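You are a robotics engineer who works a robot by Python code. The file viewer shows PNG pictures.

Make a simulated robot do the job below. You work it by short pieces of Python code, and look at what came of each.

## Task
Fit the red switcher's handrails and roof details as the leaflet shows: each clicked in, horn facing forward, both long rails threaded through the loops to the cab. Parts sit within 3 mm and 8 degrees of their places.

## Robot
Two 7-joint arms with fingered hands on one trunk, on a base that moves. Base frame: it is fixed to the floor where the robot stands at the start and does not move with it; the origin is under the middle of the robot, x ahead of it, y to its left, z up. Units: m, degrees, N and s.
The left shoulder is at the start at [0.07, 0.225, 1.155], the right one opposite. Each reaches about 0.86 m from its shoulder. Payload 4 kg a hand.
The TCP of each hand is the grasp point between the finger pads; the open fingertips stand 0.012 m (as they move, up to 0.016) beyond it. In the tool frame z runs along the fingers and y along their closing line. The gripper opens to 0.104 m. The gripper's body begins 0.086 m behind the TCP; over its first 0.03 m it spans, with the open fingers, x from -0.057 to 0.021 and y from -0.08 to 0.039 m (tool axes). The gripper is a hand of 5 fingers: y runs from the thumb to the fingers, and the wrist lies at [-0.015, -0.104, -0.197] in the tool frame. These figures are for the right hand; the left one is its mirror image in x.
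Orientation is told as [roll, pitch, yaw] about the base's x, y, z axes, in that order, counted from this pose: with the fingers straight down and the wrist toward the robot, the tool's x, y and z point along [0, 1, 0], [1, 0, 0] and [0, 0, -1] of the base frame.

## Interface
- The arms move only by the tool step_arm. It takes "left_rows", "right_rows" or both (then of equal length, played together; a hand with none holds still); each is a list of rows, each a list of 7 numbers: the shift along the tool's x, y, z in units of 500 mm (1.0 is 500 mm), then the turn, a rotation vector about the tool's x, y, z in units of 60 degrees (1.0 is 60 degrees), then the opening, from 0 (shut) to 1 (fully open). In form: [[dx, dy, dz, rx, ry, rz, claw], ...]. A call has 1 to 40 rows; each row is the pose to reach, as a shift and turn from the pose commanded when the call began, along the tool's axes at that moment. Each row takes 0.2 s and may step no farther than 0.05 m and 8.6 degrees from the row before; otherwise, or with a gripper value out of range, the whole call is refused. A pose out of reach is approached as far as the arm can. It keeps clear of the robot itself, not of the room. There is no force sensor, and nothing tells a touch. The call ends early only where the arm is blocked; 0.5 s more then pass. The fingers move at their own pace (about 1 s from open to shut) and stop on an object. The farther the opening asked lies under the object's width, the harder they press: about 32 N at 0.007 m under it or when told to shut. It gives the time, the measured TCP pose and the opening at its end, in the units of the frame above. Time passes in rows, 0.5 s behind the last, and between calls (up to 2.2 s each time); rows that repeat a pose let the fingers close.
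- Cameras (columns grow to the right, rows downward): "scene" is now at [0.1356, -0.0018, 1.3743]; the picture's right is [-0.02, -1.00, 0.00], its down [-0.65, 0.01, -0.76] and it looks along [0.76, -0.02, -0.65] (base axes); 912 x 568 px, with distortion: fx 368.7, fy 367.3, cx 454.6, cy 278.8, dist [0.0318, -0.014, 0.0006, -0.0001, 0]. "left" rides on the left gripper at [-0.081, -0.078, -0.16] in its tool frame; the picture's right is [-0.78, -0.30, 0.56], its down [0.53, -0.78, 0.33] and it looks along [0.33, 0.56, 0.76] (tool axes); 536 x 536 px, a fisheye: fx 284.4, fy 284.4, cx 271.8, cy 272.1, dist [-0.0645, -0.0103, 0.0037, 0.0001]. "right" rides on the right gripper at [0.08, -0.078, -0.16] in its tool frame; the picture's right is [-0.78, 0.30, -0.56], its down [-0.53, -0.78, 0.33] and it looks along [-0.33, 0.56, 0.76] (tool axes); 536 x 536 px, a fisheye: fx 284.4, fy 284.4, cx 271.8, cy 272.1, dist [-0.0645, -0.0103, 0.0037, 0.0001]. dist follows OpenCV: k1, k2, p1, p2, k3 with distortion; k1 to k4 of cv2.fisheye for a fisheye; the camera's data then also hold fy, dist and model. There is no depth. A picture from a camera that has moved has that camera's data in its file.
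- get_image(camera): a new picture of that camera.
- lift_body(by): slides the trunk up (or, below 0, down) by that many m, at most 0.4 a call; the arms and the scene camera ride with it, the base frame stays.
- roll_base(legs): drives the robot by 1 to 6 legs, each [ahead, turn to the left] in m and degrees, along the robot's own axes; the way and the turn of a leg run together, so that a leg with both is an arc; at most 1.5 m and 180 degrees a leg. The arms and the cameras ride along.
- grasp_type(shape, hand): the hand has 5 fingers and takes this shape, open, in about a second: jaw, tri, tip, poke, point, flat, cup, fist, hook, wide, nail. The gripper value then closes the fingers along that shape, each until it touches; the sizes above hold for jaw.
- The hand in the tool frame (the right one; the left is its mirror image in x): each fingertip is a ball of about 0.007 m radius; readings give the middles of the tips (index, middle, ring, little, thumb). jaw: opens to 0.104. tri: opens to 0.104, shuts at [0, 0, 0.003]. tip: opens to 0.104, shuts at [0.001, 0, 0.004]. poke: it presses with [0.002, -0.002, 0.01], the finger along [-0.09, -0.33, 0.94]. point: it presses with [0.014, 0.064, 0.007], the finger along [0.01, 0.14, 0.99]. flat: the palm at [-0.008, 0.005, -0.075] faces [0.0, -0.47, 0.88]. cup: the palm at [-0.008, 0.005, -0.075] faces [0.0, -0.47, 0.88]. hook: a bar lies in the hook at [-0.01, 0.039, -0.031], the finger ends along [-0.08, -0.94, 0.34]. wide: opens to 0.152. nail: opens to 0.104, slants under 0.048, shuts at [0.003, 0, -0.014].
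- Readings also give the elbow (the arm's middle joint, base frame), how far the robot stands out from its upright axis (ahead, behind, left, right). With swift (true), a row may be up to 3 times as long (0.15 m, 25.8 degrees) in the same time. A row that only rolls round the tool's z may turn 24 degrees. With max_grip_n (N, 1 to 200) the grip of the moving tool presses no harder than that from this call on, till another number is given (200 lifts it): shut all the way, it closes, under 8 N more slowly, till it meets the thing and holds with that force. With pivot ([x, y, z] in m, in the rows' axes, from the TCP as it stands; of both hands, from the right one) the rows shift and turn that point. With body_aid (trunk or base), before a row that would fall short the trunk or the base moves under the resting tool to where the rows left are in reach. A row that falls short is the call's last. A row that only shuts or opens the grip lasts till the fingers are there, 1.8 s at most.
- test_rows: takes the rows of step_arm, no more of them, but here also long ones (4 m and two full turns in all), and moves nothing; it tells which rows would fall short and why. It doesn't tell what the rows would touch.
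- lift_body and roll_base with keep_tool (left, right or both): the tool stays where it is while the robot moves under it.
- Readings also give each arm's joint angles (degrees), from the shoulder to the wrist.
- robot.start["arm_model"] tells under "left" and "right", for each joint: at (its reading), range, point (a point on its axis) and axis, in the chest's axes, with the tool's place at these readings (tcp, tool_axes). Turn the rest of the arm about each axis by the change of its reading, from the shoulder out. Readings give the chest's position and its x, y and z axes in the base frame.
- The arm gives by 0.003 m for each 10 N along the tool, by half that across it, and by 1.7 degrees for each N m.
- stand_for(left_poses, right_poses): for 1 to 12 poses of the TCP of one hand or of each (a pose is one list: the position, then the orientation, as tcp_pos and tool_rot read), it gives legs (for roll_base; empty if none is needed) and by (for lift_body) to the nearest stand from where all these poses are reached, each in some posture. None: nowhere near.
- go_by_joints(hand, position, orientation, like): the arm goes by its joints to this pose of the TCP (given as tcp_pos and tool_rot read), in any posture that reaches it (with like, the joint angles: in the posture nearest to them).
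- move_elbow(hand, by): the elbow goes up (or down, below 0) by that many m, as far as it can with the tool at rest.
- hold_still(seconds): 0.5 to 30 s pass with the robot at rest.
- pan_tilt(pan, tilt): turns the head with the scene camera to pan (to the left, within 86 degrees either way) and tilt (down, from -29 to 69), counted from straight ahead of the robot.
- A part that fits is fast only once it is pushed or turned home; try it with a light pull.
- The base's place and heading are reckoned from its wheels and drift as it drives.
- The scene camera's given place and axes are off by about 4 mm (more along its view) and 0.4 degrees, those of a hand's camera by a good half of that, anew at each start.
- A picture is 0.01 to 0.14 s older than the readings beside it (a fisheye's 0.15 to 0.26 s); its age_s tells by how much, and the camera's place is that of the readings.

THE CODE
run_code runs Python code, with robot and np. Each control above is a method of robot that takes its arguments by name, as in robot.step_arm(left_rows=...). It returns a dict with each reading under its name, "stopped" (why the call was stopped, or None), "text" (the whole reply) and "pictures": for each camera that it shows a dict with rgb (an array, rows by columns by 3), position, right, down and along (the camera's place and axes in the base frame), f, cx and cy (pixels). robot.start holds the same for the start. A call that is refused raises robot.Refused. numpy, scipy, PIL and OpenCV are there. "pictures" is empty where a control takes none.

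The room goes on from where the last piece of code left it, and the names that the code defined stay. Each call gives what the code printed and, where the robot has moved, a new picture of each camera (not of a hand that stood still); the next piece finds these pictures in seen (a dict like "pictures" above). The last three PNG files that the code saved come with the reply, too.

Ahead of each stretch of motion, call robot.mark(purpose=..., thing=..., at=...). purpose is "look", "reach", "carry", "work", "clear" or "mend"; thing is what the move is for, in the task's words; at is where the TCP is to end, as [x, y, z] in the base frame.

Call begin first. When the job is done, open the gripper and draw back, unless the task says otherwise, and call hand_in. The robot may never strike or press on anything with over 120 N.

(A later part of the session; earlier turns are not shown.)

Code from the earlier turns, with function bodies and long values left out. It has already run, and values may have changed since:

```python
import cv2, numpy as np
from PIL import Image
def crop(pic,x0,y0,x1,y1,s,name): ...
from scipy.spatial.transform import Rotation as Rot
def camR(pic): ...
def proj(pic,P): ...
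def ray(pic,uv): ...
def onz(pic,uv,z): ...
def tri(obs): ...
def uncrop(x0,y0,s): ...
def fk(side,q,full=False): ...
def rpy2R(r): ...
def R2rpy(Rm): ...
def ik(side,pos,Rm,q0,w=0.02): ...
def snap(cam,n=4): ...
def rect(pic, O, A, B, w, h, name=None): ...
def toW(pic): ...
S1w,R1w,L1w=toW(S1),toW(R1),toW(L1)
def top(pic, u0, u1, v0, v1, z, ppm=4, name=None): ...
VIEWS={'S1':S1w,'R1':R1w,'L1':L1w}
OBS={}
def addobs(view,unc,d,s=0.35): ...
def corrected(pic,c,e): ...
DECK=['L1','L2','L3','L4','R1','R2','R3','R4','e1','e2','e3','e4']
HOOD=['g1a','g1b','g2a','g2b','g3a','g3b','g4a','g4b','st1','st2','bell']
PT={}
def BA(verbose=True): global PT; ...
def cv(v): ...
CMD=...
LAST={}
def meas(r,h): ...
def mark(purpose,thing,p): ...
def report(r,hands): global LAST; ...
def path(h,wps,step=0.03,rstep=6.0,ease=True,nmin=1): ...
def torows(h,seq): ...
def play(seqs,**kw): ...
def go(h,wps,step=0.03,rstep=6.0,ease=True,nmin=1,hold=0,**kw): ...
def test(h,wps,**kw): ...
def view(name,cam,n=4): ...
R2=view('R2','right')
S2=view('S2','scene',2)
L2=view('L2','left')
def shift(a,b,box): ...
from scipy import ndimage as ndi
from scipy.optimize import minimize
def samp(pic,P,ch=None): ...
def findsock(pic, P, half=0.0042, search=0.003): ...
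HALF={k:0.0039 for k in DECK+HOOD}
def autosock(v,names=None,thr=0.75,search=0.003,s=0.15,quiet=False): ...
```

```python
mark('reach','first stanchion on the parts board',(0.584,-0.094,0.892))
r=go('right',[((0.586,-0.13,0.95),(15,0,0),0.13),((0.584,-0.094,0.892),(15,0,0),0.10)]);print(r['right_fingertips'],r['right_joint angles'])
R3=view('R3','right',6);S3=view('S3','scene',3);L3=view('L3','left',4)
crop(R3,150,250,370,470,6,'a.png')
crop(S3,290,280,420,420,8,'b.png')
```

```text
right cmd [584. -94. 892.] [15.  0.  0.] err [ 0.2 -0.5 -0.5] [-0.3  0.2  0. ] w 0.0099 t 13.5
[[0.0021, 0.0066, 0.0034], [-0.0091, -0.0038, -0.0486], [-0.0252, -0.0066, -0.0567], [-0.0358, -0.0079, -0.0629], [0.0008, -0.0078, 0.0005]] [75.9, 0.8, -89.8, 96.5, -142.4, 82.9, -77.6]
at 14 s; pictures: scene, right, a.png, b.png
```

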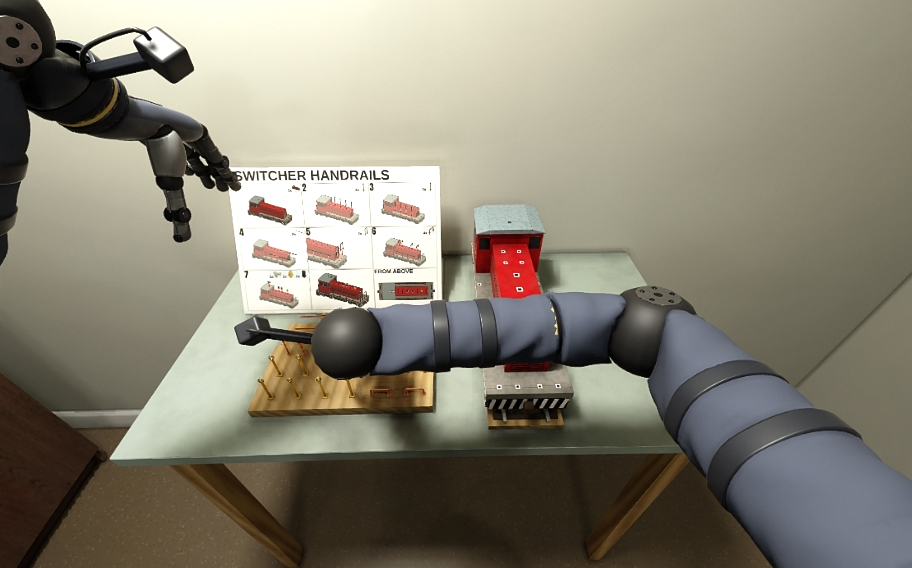

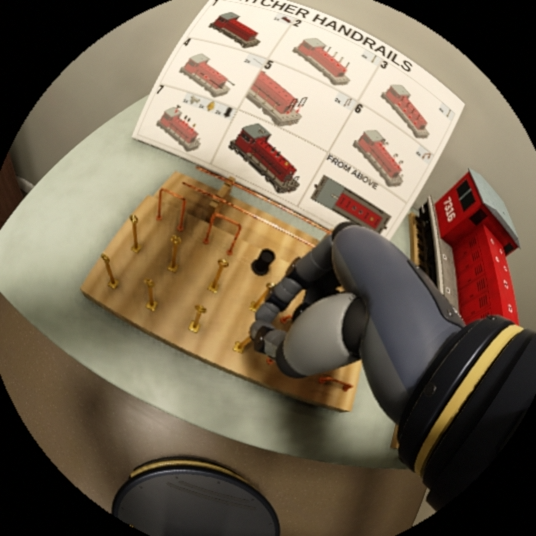

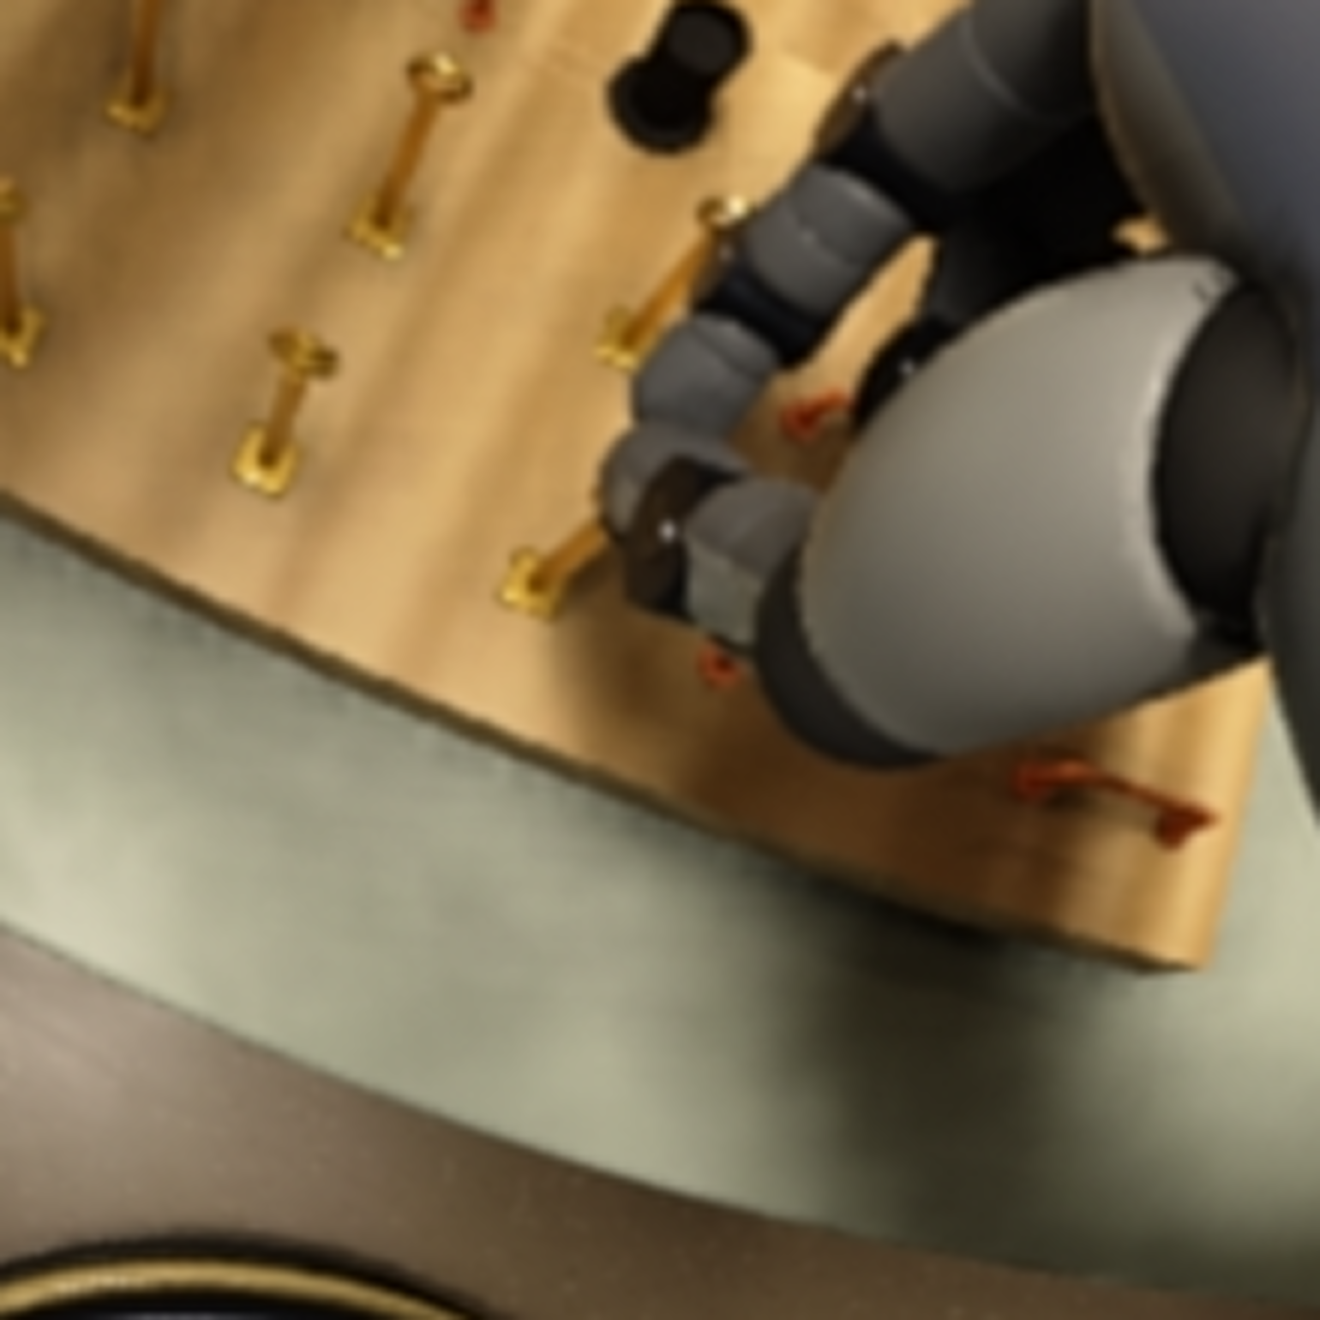

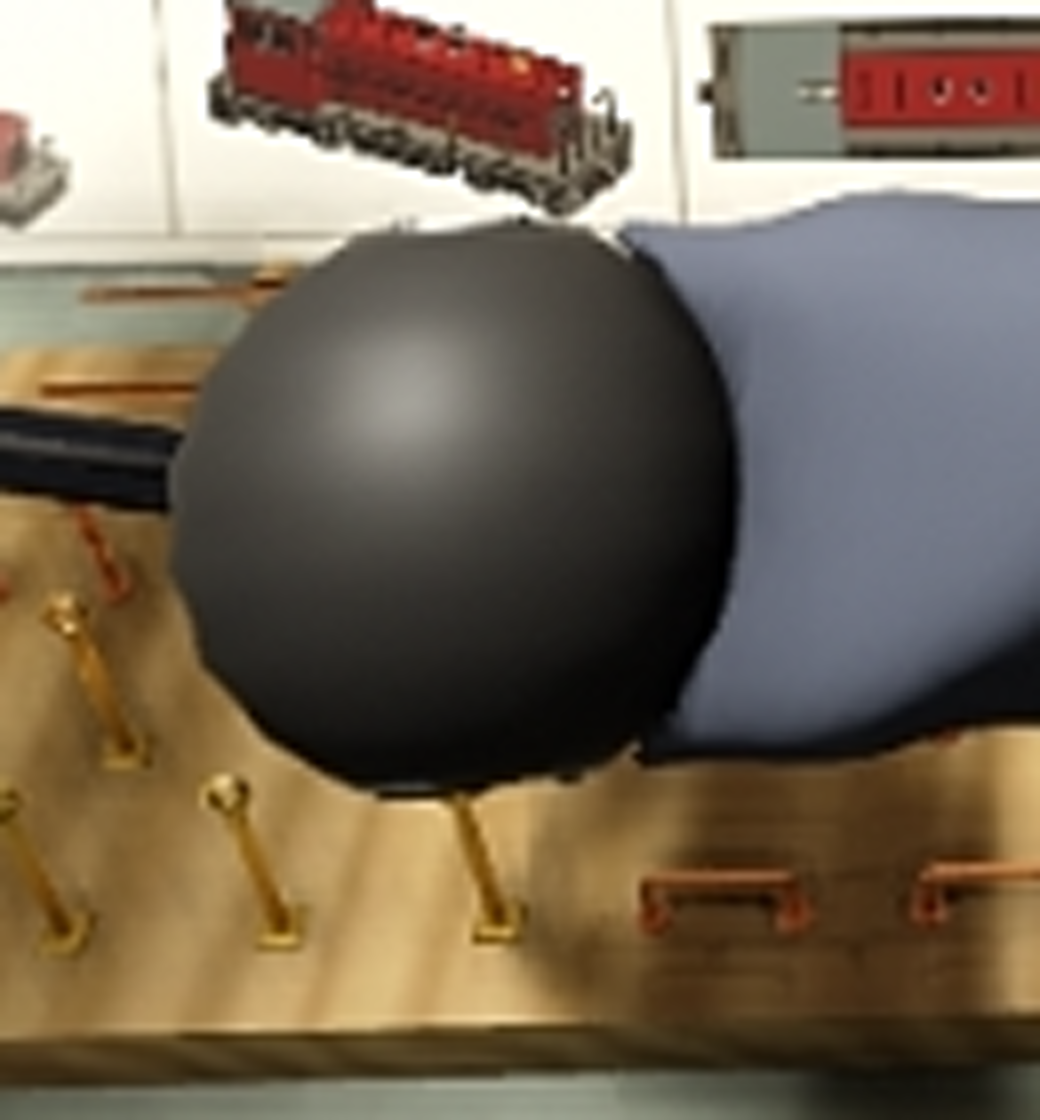

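```python
def ov(pic,box,s,pts,name,circles=None):
    x0,y0,x1,y1=box
    c=cv2.resize(np.ascontiguousarray(pic['rgb'][y0:y1,x0:x1]),None,fx=s,fy=s,interpolation=cv2.INTER_CUBIC)
    for k,P in pts.items():
        uv=proj(pic,P)[0];X=(uv[0]-x0+.5)*s-.5;Y=(uv[1]-y0+.5)*s-.5
        cv2.drawMarker(c,(int(round(X)),int(round(Y))),(0,255,255),cv2.MARKER_CROSS,9,1)
        if not k.startswith('_'): cv2.putText(c,k,(int(X)+8,int(Y)-8),0,0.45,(0,80,255),1)
    for P,rad in circles or []:
        d=P-pic['position'];d/=np.linalg.norm(d);a=np.cross(d,[0.3,0.5,0.8]);a/=np.linalg.norm(a);b=np.cross(d,a);t=np.linspace(0,6.2832,40)
        uv=proj(pic,P+rad*(np.outer(np.cos(t),a)+np.outer(np.sin(t),b)));uv=(uv-[x0,y0]+.5)*s-.5
        cv2.polylines(c,[np.round(uv*16).astype(np.int32)],True,(0,255,0),1,cv2.LINE_AA,4)
    Image.fromarray(c).save(name);return c
c=CMD['right'];tips=[c['p']+c['R']@np.array(t) for t in LAST['right_fingertips']]
bp={k:PT[k] for k in PT if k[0] in 'sAH' and k not in('st1','st2')}
ov(cv('R3'),(80,160,300,380),6,bp,'a.png',[(tips[0],0.007),(tips[4],0.007)])
ov(cv('L3'),(350,270,520,420),8,bp,'b.png',[(tips[0],0.007),(tips[4],0.007)])
crop(R3,410,160,530,330,7,'c.png')
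```

```text
at 14 s; pictures: a.png, b.png, c.png
```

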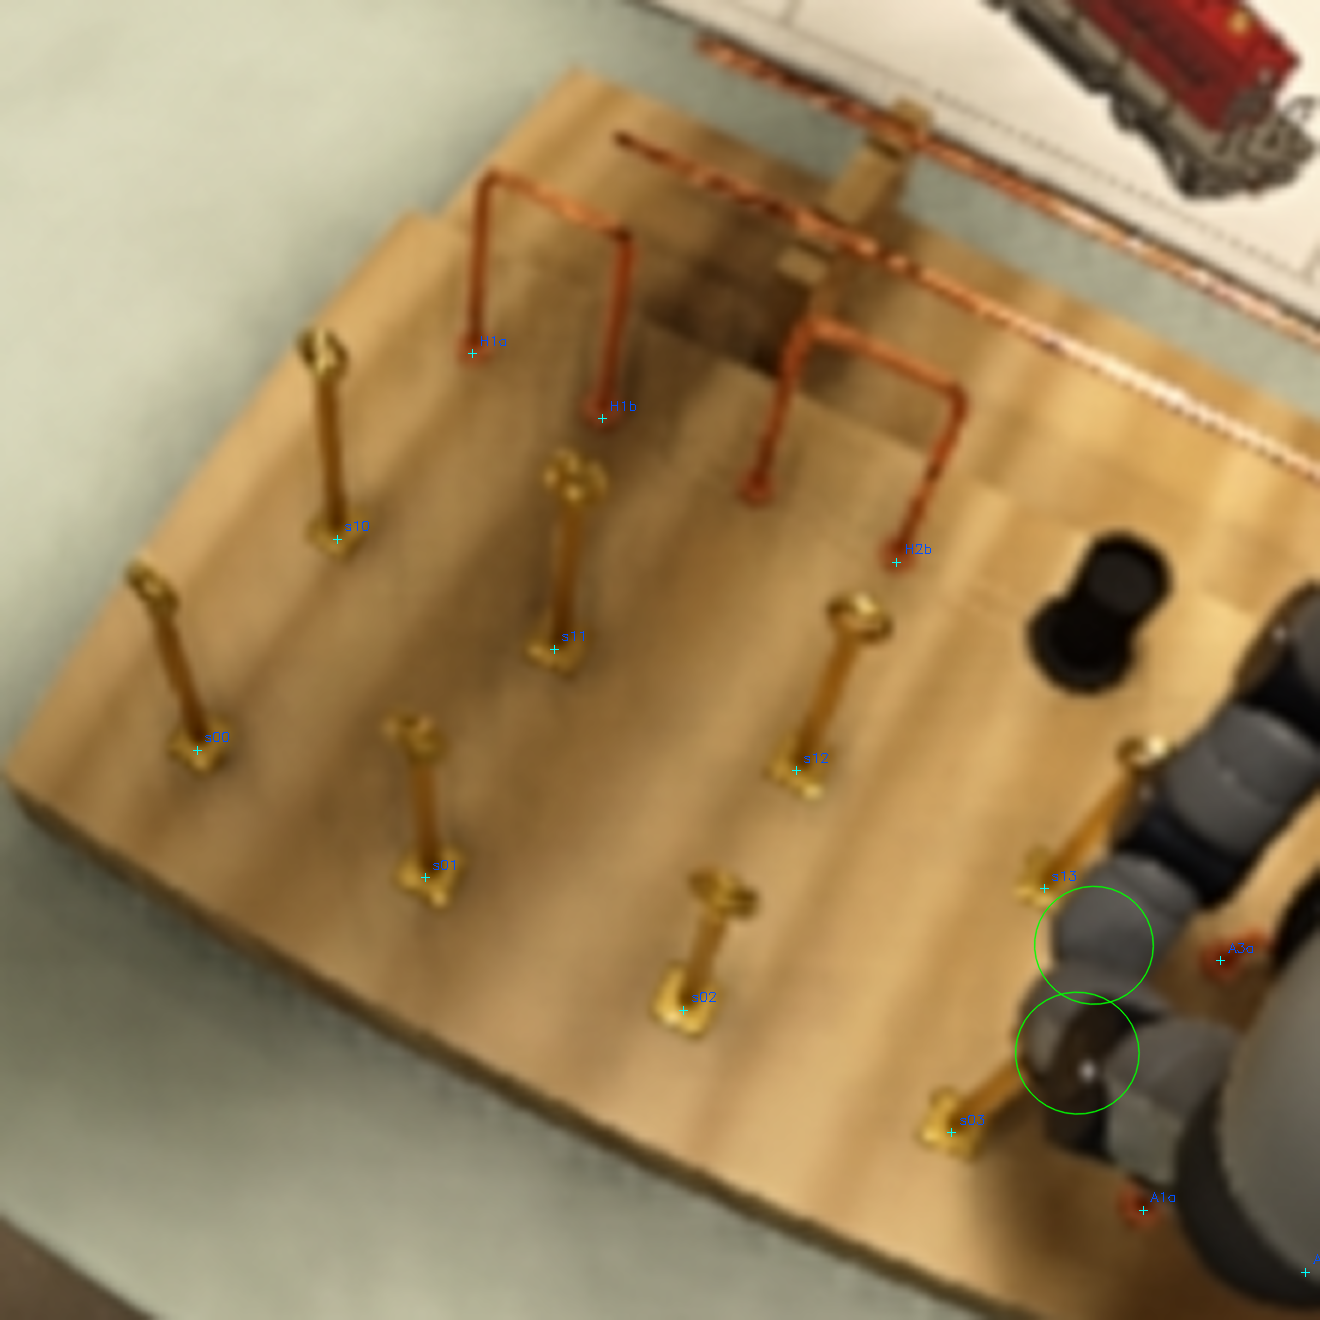

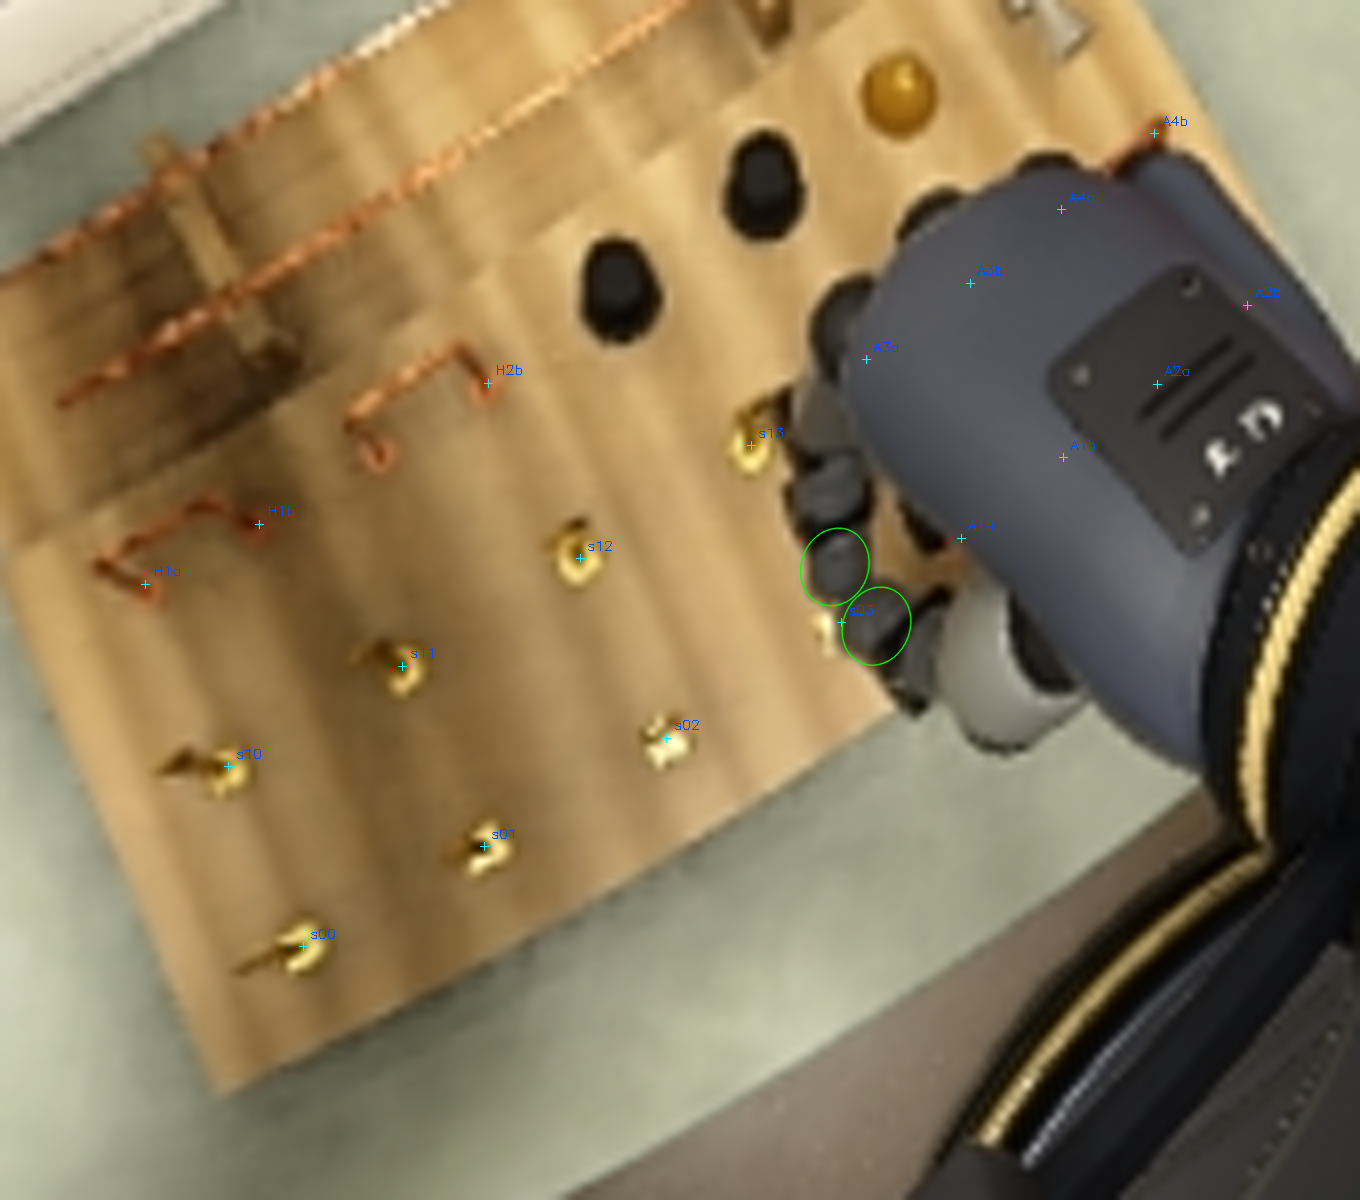

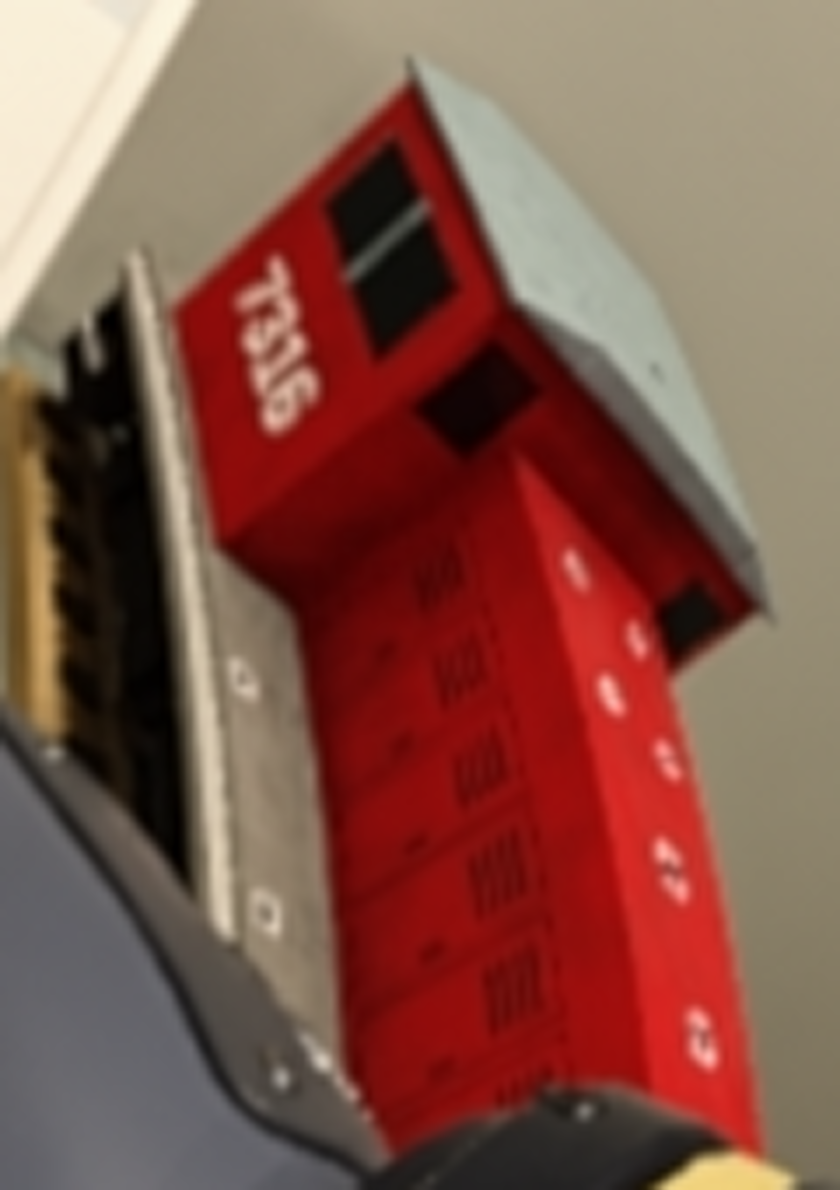

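```python
addobs('R3',uncrop(80,160,6),dict(s00=(200,749),s01=(429,877),s02=(686,1005),s03=(952,1127),s10=(338,536),s11=(557,650),s12=(799,773),H1a=(475,350),H1b=(603,414),H2a=(757,489),H2b=(897,557),
  t00=(153,588),t01=(415,733),t02=(725,895),t10=(323,353),t11=(575,478),t12=(860,616),tip1=(615,137),tip2=(698,43),H1at=(488,176),H1bt=(629,235),H2at=(808,322),H2bt=(963,394)),0.35)
addobs('S1',uncrop(240,300,7),dict(t00=(143,559),t01=(344,556),t02=(547,550),t03=(743,545),t10=(217,398),t11=(405,397),t12=(596,387),t13=(787,384),H1at=(292,261),H1bt=(403,257),H2at=(530,252),H2bt=(641,249)),0.4)
addobs('L3',uncrop(350,270,8),dict(s00=(303,948),s01=(488,848),s02=(668,742),s10=(229,772),s11=(404,672),s12=(580,562),s13=(752,448),H1a=(146,590),H1b=(257,528),H2a=(378,457),H2b=(487,388),H1at=(101,567),H1bt=(212,503),H2at=(350,420),H2bt=(463,350),tip1=(60,405),k1top=(617,270),k2top=(767,165)),0.5)
addobs('R2',uncrop(0,150,7),dict(t03=(254,795),t13=(376,612),t12=(250,497),t02=(131,673),H1at=(180,180),H2at=(308,293),H2bt=(378,347)),0.6)
addobs('R3',uncrop(410,160,7),dict(L1=(242,677),L2=(265,911),g1a=(575,569),g2a=(611,695),g2b=(667,761),st1=(672,871),st2=(702,1038),horn=(657,371),roofFL=(511,296),cabLb=(219,545),hBL=(516,452)),0.3)
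for v in ['S1','R1','L1','R2','S2','L2','L3','S3']:
    if v in('L3','S3'): autosock(v,thr=0.85,quiet=True)
    else: autosock(v,thr=0.8,search=0.001,quiet=True)
BA()
for k in sorted(PT): print(k,(PT[k]*1000).round(1),end='; ')
```

```text
scene [ 0.1  -0.35  0.28] [1.8 2.4 2.9]
left [ 0.   -0.09 -0.  ] [-1.5  0.2  0.9]
right [0.03 0.26 0.07] [ 1.   0.6 -0.1]
L1 rms 0.22 dpose [-0.03 -0.01 -0.02] [-0.4  0.7  0.2] []
L2 rms 0.05 dpose [ 0. -0. -0.] [ 0.2 -0.   0.1] []
L3 rms 0.21 dpose [ 0.03 -0.    0.03] [ 0.4 -0.2 -0.2] []
R1 rms 0.2 dpose [ 0.03 -0.02 -0.02] [ 0.3  0.9 -0.6] [('hBL', array([0.1, 0.9]))]
R2 rms 0.2 dpose [-0.01  0.05  0.  ] [-0.2 -1.3  1.4] []
R3 rms 0.15 dpose [-0.01  0.    0.02] [-0.1 -0.1 -0.4] []
S1 rms 0.21 dpose [ 0.   -0.01 -0.  ] [-0.  -0.1 -0.2] []
S2 rms 0.06 dpose [-0.    0.    0.02] [ 0.2 -0.  -0.2] []
S3 rms 0.06 dpose [ 0. -0. -0.] [-0.2  0.   0.1] []
A1a [ 583.7 -125.7  822.2]; A1b [ 584.2 -155.2  821.2]; A2a [ 583.8 -183.4  821. ]; A2b [ 584.  -212.9  820.5]; A3a [ 629.6 -125.2  821.6]; A3b [ 629.4 -155.1  821.2]; A4a [ 629.7 -183.4  820.4]; A4b [ 629.4 -213.2  821.4]; H1a [676.   41.1 817.6]; H1at [673.9  39.  866.8]; H1b [674.7  12.2 819.1]; H1bt [673.9  12.  867.9]; H2a [674.5 -19.5 819.2]; H2at [674.  -20.3 867.2]; H2b [674.5 -47.6 819.3]; H2bt [674.8 -47.1 866.7]; L1 [ 793.7 -319.2  878.1]; L2 [ 733.9 -319.   878.1]; L3 [ 673.7 -319.2  878.1]; L4 [ 613.9 -319.1  878.1]; R1 [ 793.7 -438.3  878.1]; R2 [ 733.5 -436.8  878.1]; R3 [ 673.8 -436.8  878.1]; R4 [ 613.5 -437.3  878.1]; bBL [764.7  71.4 804.6]; bBR [ 764.5 -227.9  804.8]; bFL [560.9  69.1 821.4]; bFR [ 561.1 -227.8  818.1]; bell [ 627.5 -378.3  951.9]; cabLb [ 829.8 -315.4  879.4]; dFL [ 544.2 -313.   877.8]; dFR [ 546.1 -445.5  872.9]; e1 [ 555.7 -333.1  878.1]; e2 [ 555.6 -361.1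  878.1]; e3 [ 555.4 -395.   878.1]; e4 [ 555.3 -422.9  878.1]; g1a [ 803.7 -363.4  951.9]; g1b [ 803.5 -393.4  951.9]; g2a [ 769.6 -363.5  951.9]; g2b [ 769.6 -393.5  951.9]; g3a [ 659.4 -363.4  951.9]; g3b [ 659.5 -393.4  951.9]; g4a [ 595.5 -363.3  951.9]; g4b [ 595.6 -393.3  951.9]; hBL [ 826.8 -345.7  952.8]; hFL [ 580.7 -344.3  952.7]; hFLb [ 582.8 -344.3  878. ]; hFR [ 581.9 -412.4  950.3]; horn [ 851.7 -378.3  987.8]; k1top [674.4 -83.9 844.4]; k2top [ 674.5 -124.   844.6]; knob1 [ 717.1 -188.9  840.6]; knob2 [ 749.4 -189.3  840.5]; roofFL [ 825.8 -312.4  978.3]; roofFR [ 825.3 -445.4  978.2]; s00 [583.5  41.1 819.6]; s01 [583.7  -3.6 819.6]; s02 [584.  -48.5 819.6]; s03 [584.1 -93.3 819.6]; s10 [628.7  40.8 819.6]; s11 [628.8  -3.5 819.6]; s12 [628.5 -48.7 819.6]; s13 [629.2 -93.3 819.6]; st1 [ 733.7 -378.4  951.9]; st2 [ 695.7 -378.3  951.9]; t00 [584.6  41.1 868.7]; t01 [585.7  -2.5 866.1]; t02 [584.6 -48.7 867.8]; t03 [584.  -93.1 868.5]; t10 [630.8  42.2 866.6]; t11 [631.2  -2.6 865.8]; t12 [629.8 -48.5 868.8]; t13 [629.2 -93.8 868.9]; tip1 [717.9  36.9 839.9]; tip2 [749.2  36.3 841.2];
at 14 s; pictures: none, as the robot has not moved
```

```python
# camera pose in the tool frame (from given data, averaged), with the fitted mount correction
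def cam_in_tool(cam):
    Ps=[];Rs=[]
    for v,q in VIEWS.items():
        if q['cam']==cam and 'cmd' in q:
            c=q['cmd'];Ps.append(c['R'].T@(q['position']-c['p']));Rs.append(c['R'].T@camR(q))
    print(np.round(np.array(Ps)*1000,1));return np.mean(Ps,0),Rot.from_matrix(np.array(Rs)).mean().as_matrix()
for cam in('right','left'):
    P,M=cam_in_tool(cam);print(cam,P,'\n',M.T)
c2=VIEWS['R2']['cmd'];t2=[c2['p']+c2['R']@np.array(t) for t in ([0.0009,0.0182,0.003],[0.0003,-0.0213,0.0029])]
ov(cv('R2'),(225,275,305,375),12,{},'a.png',[(t2[0],0.0065),(t2[1],0.0065)])
ov(cv('R3'),(230,290,300,370),14,{},'b.png',[(tips[0],0.0065),(tips[4],0.0065)])
ov(cv('L3'),(435,310,485,370),18,{},'c.png',[(tips[0],0.0065),(tips[4],0.0065)]);
```

```text
[[  81.7  -77.3 -159.5]
 [  82.8  -76.8 -161.2]]
right [ 0.0823 -0.0771 -0.1603] 
 [[-0.7742  0.2966 -0.5591]
 [-0.5357 -0.7776  0.3292]
 [-0.3372  0.5543  0.7609]]
[[ -80.4  -76.2 -159.5]
 [ -80.2  -76.3 -159.5]]
left [-0.0803 -0.0762 -0.1595] 
 [[-0.7758 -0.2966  0.5569]
 [ 0.535  -0.7772  0.3313]
 [ 0.3346  0.555   0.7616]]
at 14 s; pictures: a.png, b.png, c.png
```

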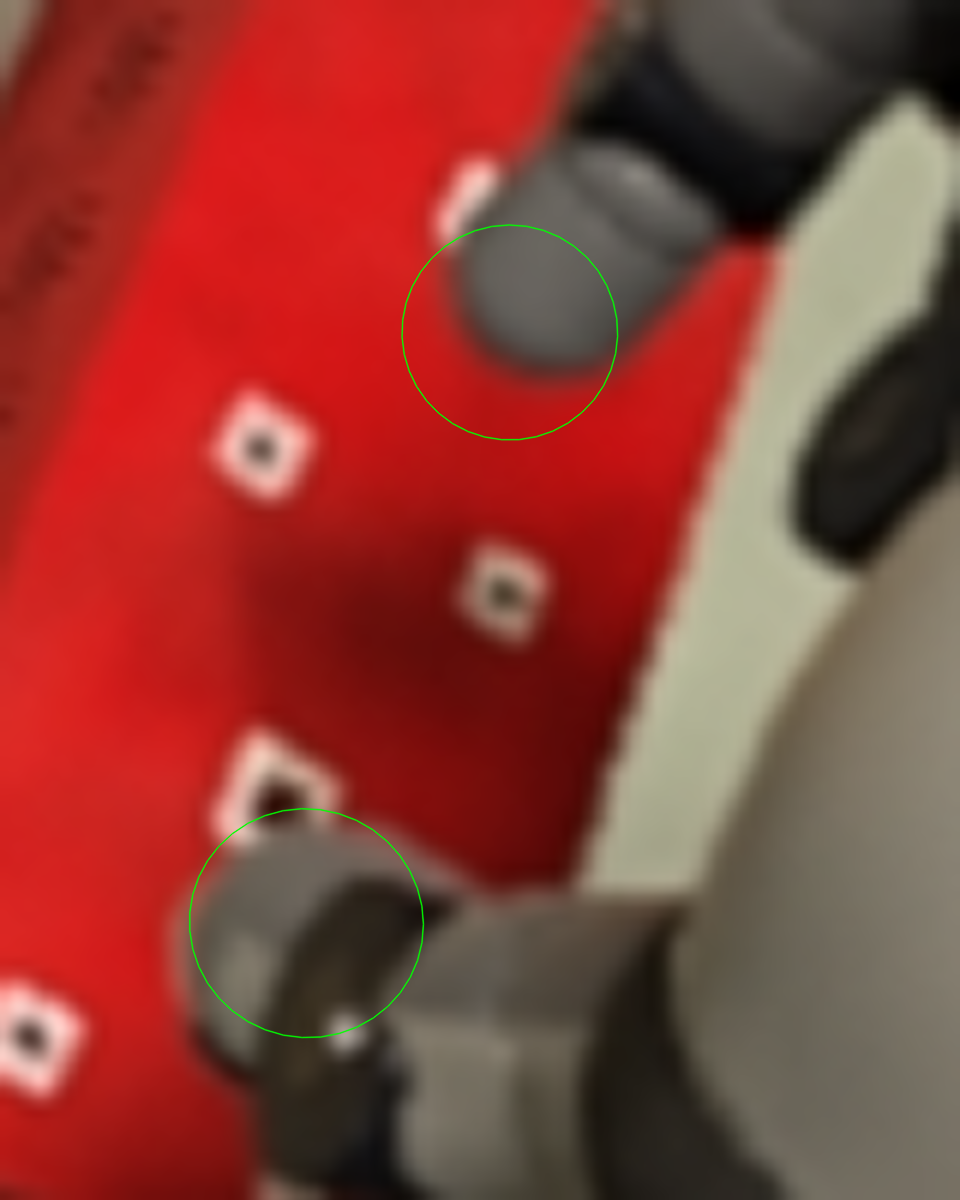

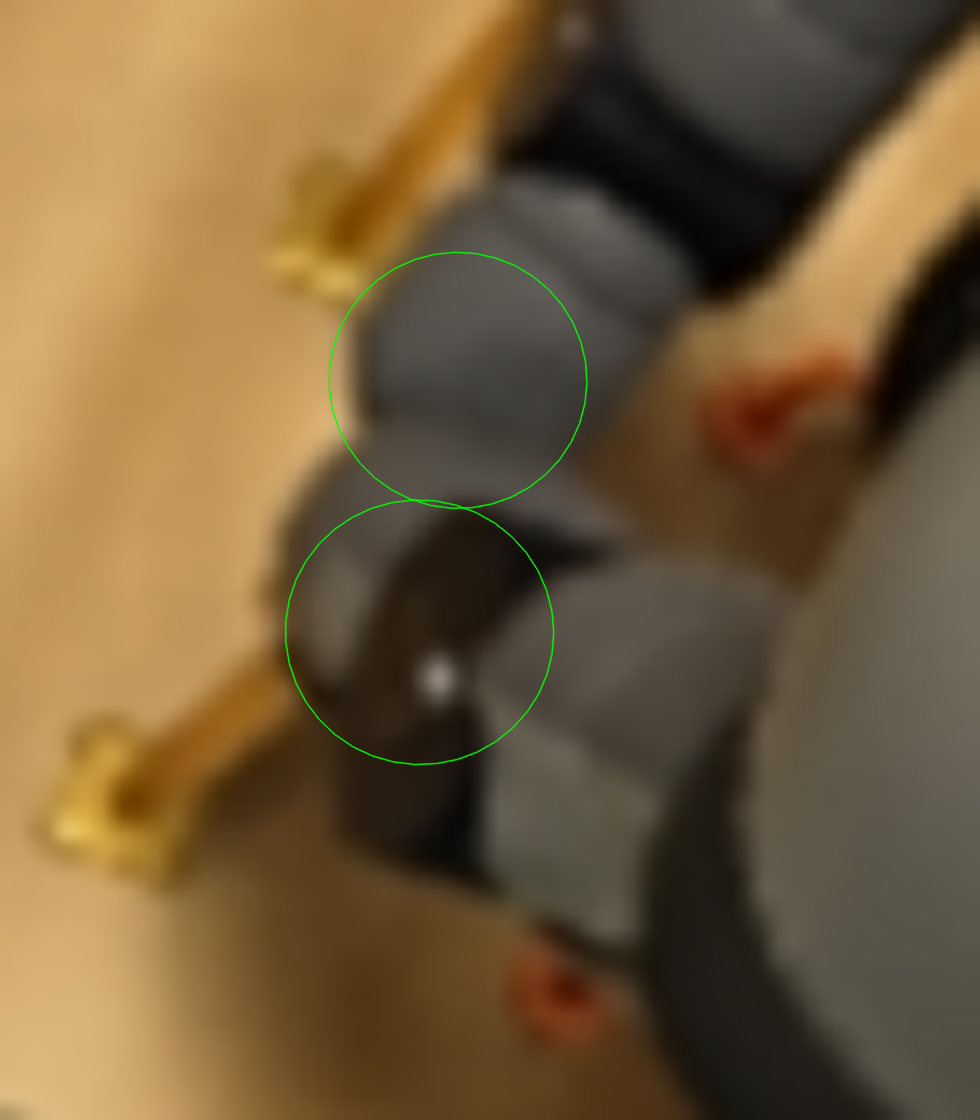

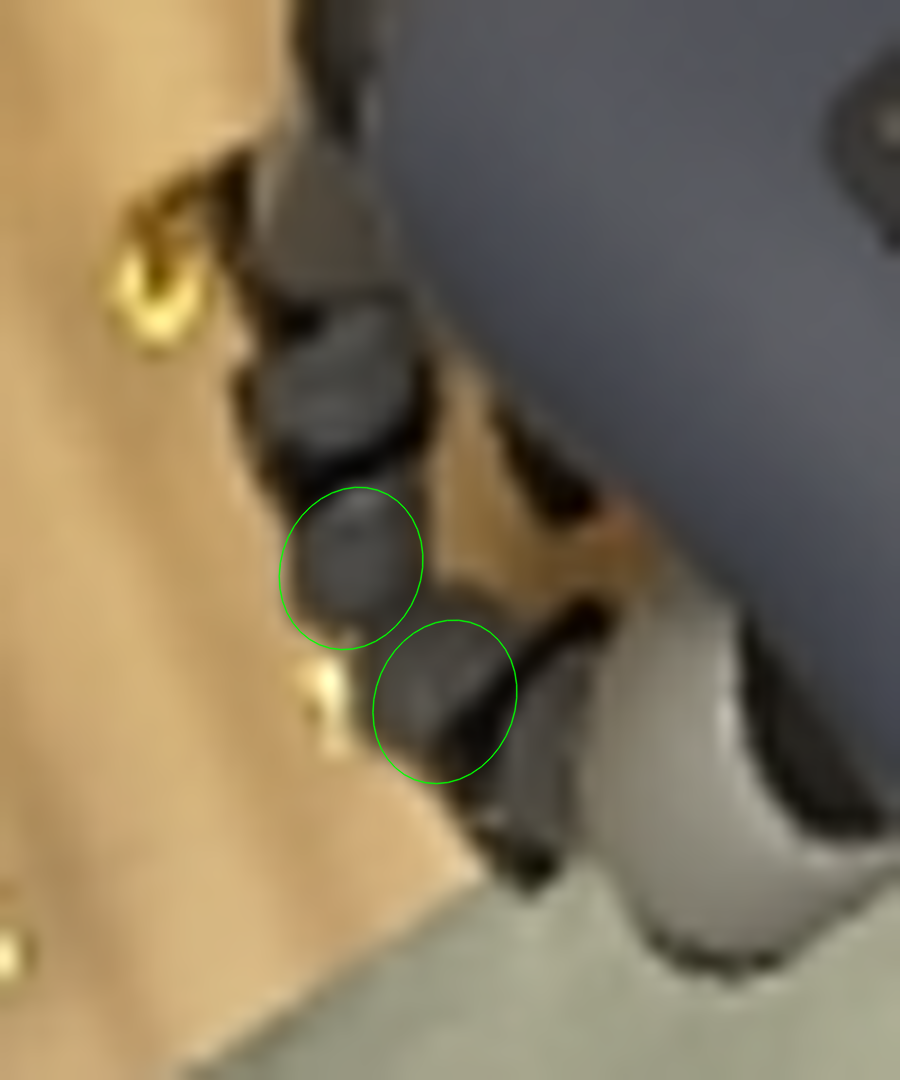

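```python
def toolpic(v):
    q=cv(v);c=VIEWS[v]['cmd'];t=dict(q)
    t['position']=c['R'].T@(q['position']-c['p'])
    for k in('right','down','along'): t[k]=c['R'].T@q[k]
    return t
T3=toolpic('R3');print(T3['position'],toolpic('R2')['position'])
u6=uncrop(150,250,6)
for nm,xy in dict(tip=(692,405),DIP=(765,312),mid=(820,240),PIP=(890,165),PIPdisc=(858,95),prox=(1010,60),thumbtip=(662,487),thumbIPdisc=(668,530)).items():
    d=ray(T3,u6(*xy))[0];print(nm,[((T3['position']+d*(x-T3['position'][0])/d[0])*1000).round(0) for x in(0,0.005,0.01,0.015)])
c=CMD['right'];u18=uncrop(435,310,18)
for nm,a,b in [('tip',(692,405),(360,555)),('DIP',(765,312),(335,430)),('thumbtip',(662,487),(432,675))]:
    P,e=tri([(cv('R3'),u6(*a)),(cv('L3'),u18(*b))]);print(nm,(c['R'].T@(P-c['p'])*1000).round(1),e)
pts={}
for roll in(-10,0,7,15):
    Rm=rpy2R([roll,0,0])
    for L in(10,20,30,40,50): pts[f'{roll}/{L}']=np.array([0.001,0.001,0.002])+Rm.T@np.array([0,0,-L/1000])
ov(T3,(200,200,360,370),8,pts,'a.png');
crop(L3,425,290,520,380,12,'b.png')
```

```text
[ 0.0816 -0.0772 -0.1612] [ 0.0794 -0.0778 -0.1613]
tip [array([0., 7., 3.]), array([ 5.,  2., -7.]), array([ 10.,  -3., -17.]), array([ 15.,  -8., -27.])]
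DIP [array([ 0., 18., -6.]), array([  5.,  12., -16.]), array([ 10.,   6., -25.]), array([ 15.,   0., -35.])]
mid [array([  0.,  26., -14.]), array([  5.,  19., -23.]), array([ 10.,  13., -32.]), array([ 15.,   7., -41.])]
PIP [array([  0.,  33., -24.]), array([  5.,  26., -32.]), array([ 10.,  19., -41.]), array([ 15.,  12., -49.])]
PIPdisc [array([  0.,  49., -11.]), array([  5.,  41., -20.]), array([ 10.,  33., -30.]), array([ 15.,  26., -39.])]
prox [array([  0.,  40., -42.]), array([  5.,  33., -49.]), array([ 10.,  26., -56.]), array([ 15.,  18., -64.])]
thumbtip [array([ 0., -4.,  4.]), array([ 5., -8., -7.]), array([ 10., -13., -17.]), array([ 15., -17., -27.])]
thumbIPdisc [array([  0., -10.,  -2.]), array([  5., -14., -11.]), array([ 10., -18., -21.]), array([ 15., -23., -31.])]
tip [0.9 6.9 2.4] [array([-0.4, -0.3]), array([ 0.2, -0.1])]
DIP [ 2.1 16.1 -9.3] [array([-0.7, -0.5]), array([ 0.3, -0.1])]
thumbtip [ 1.2 -5.2  0.3] [array([0.4, 0.3]), array([-0.2,  0.1])]
at 14 s; pictures: a.png, b.png
```

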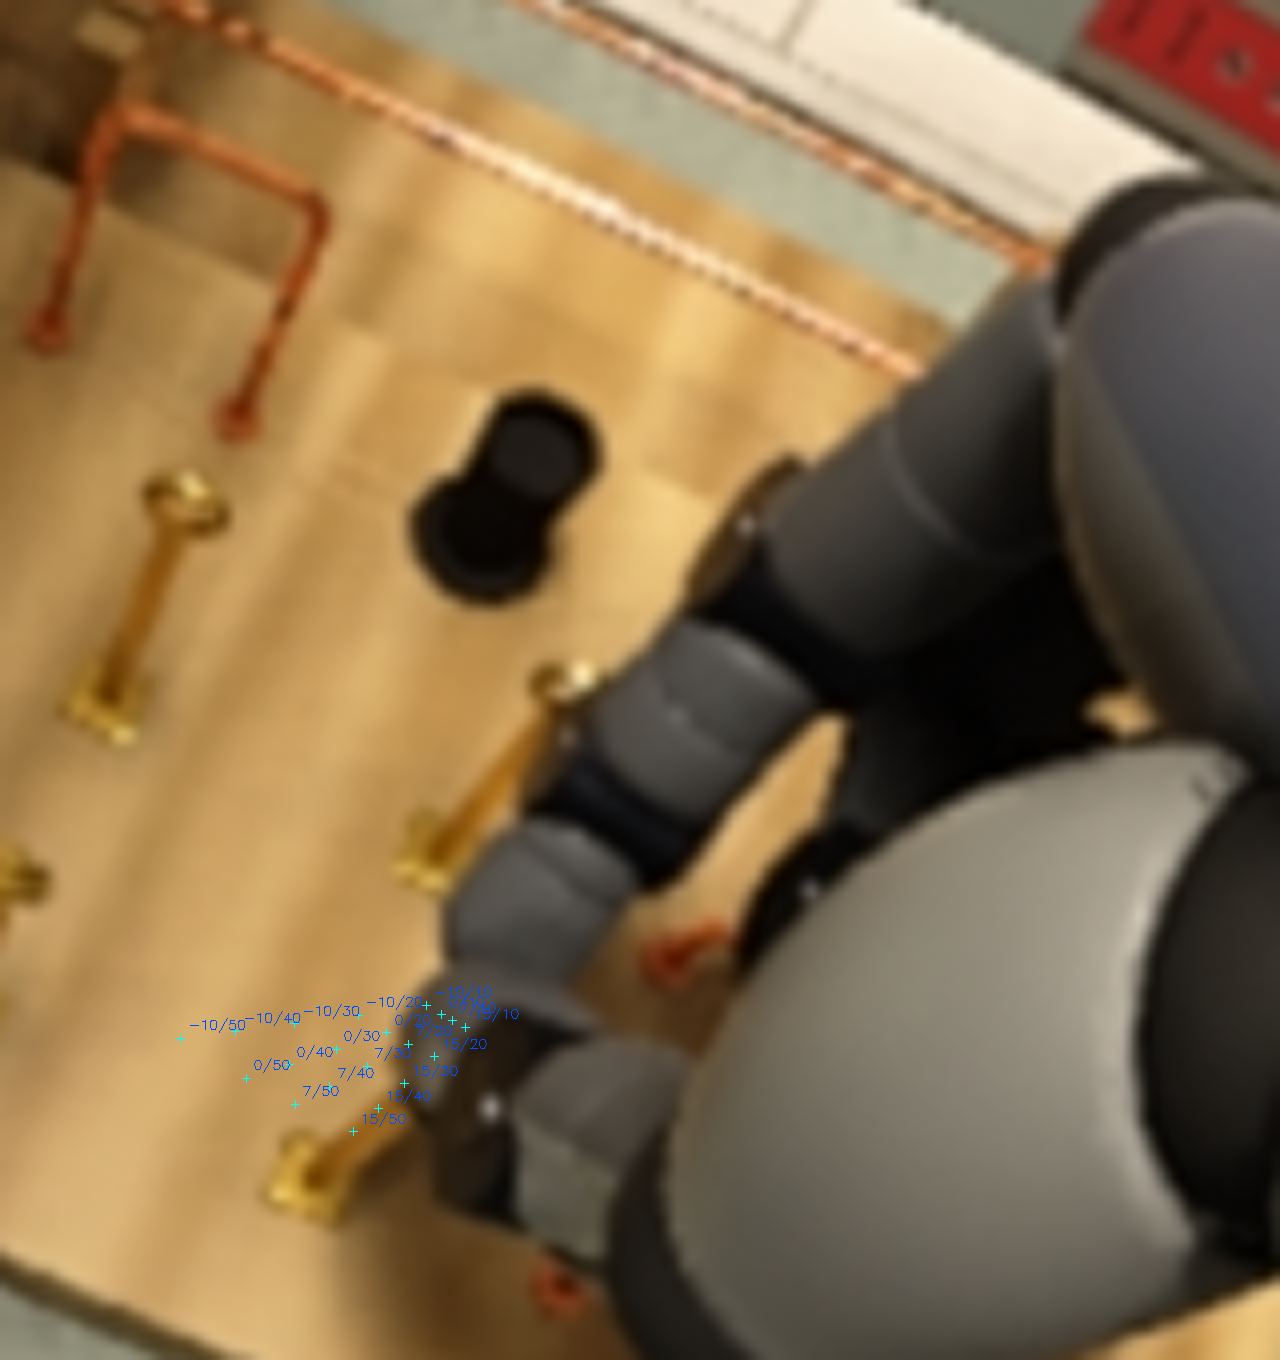

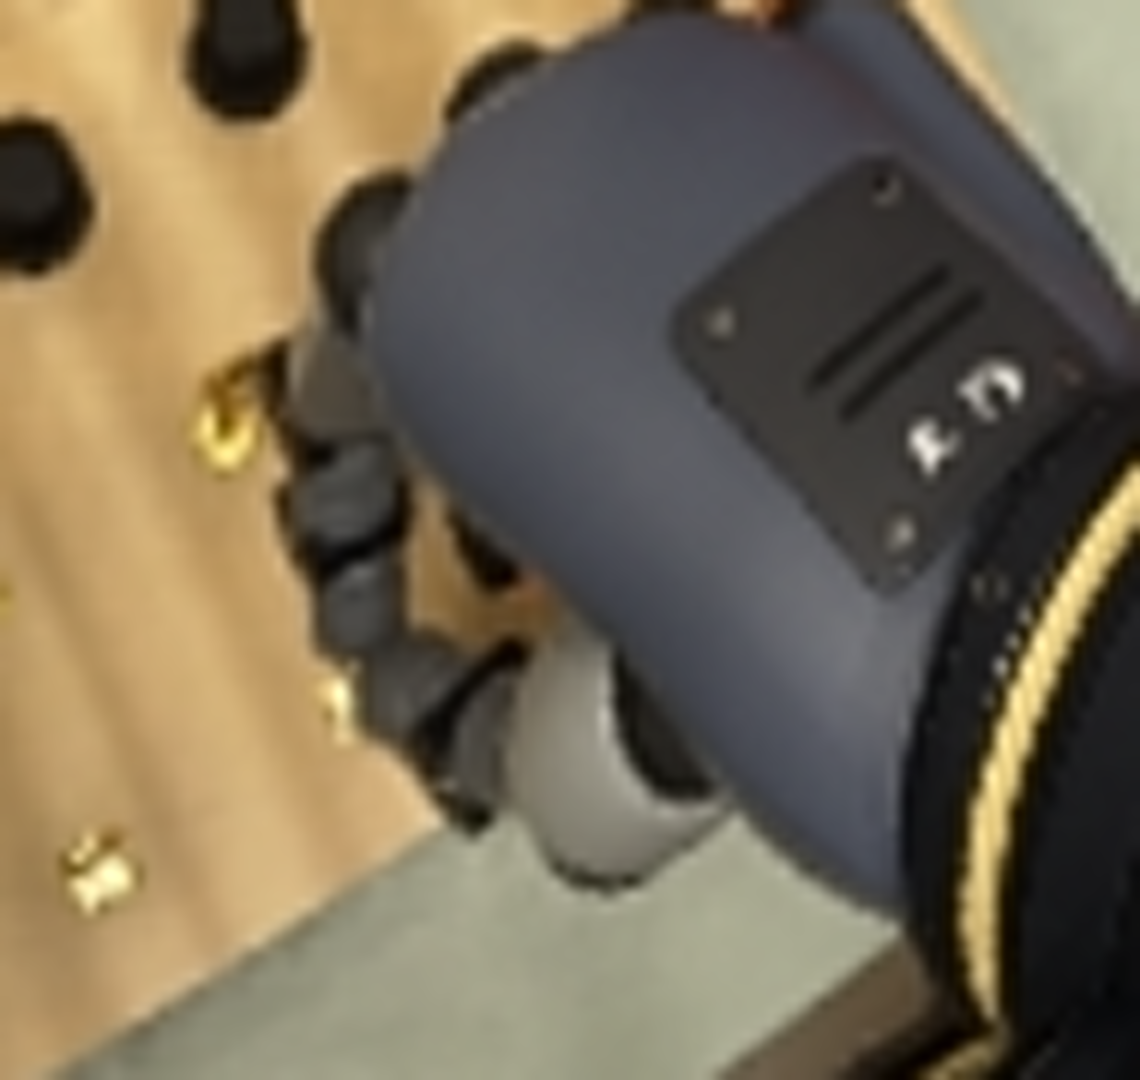

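```python
HE={'right':(T3['position'].copy(),camR(T3).copy())}
PINCH={'right':np.array([0.001,0.0008,0.002])}
def toolpose(q):
    P,M=HE[q['cam']];Rm=camR(q)@M.T;return q['position']-Rm@P,Rm
Rg=rpy2R([10,-4,0]);tgt=np.array([0.5841,-0.0933,0.858])-Rg@PINCH['right']
mark('reach','first stanchion',tgt)
s=path('right',[(tgt+[0,0,0.026],Rg,0.21)],nmin=2)
CMD0=dict(CMD['right']);CMD['right']=dict(p=s[-1][0],R=s[-1][1],g=s[-1][2]);s2=path('right',[(tgt,Rg,0.21)],step=0.008);CMD['right']=CMD0
s=[(p,R_,0.21) for p,R_,g in s]
r=play({'right':s+s2});print(r['right_fingertips'])
R4=view('R4','right',6);L4=view('L4','left',4)
q=cv('R4');tp,tR=toolpose(q);print(tp,R2rpy(tR))
tips=[tp+tR@np.array(t) for t in r['right_fingertips']]
bp={k:PT[k] for k in PT if k[0] in 'sAHt' and k not in('st1','st2')};bp['pinch']=tp+tR@PINCH['right']
ov(q,(130,200,330,400),7,bp,'a.png',[(tips[0],0.0065),(tips[4],0.0072)]);
ov(cv('L4'),(420,300,490,380),14,bp,'b.png',[(tips[0],0.0065),(tips[4],0.0072)]);
```

```text
right cmd [583.2 -94.6 859.7] [10. -4.  0.] err [ 0.9  0.9 -0.3] [-0.   0.2  0.1] w 0.0223 t 15.3
[[-0.0002, 0.0179, 0.0039], [-0.0089, -0.0036, -0.0468], [-0.0259, -0.0073, -0.0561], [-0.037, -0.0079, -0.0623], [0.0, -0.0189, 0.0029]]
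[ 0.5841 -0.0949  0.8586] [10.4088 -3.8956  0.0943]
at 15 s; pictures: scene, right, a.png, b.png
```

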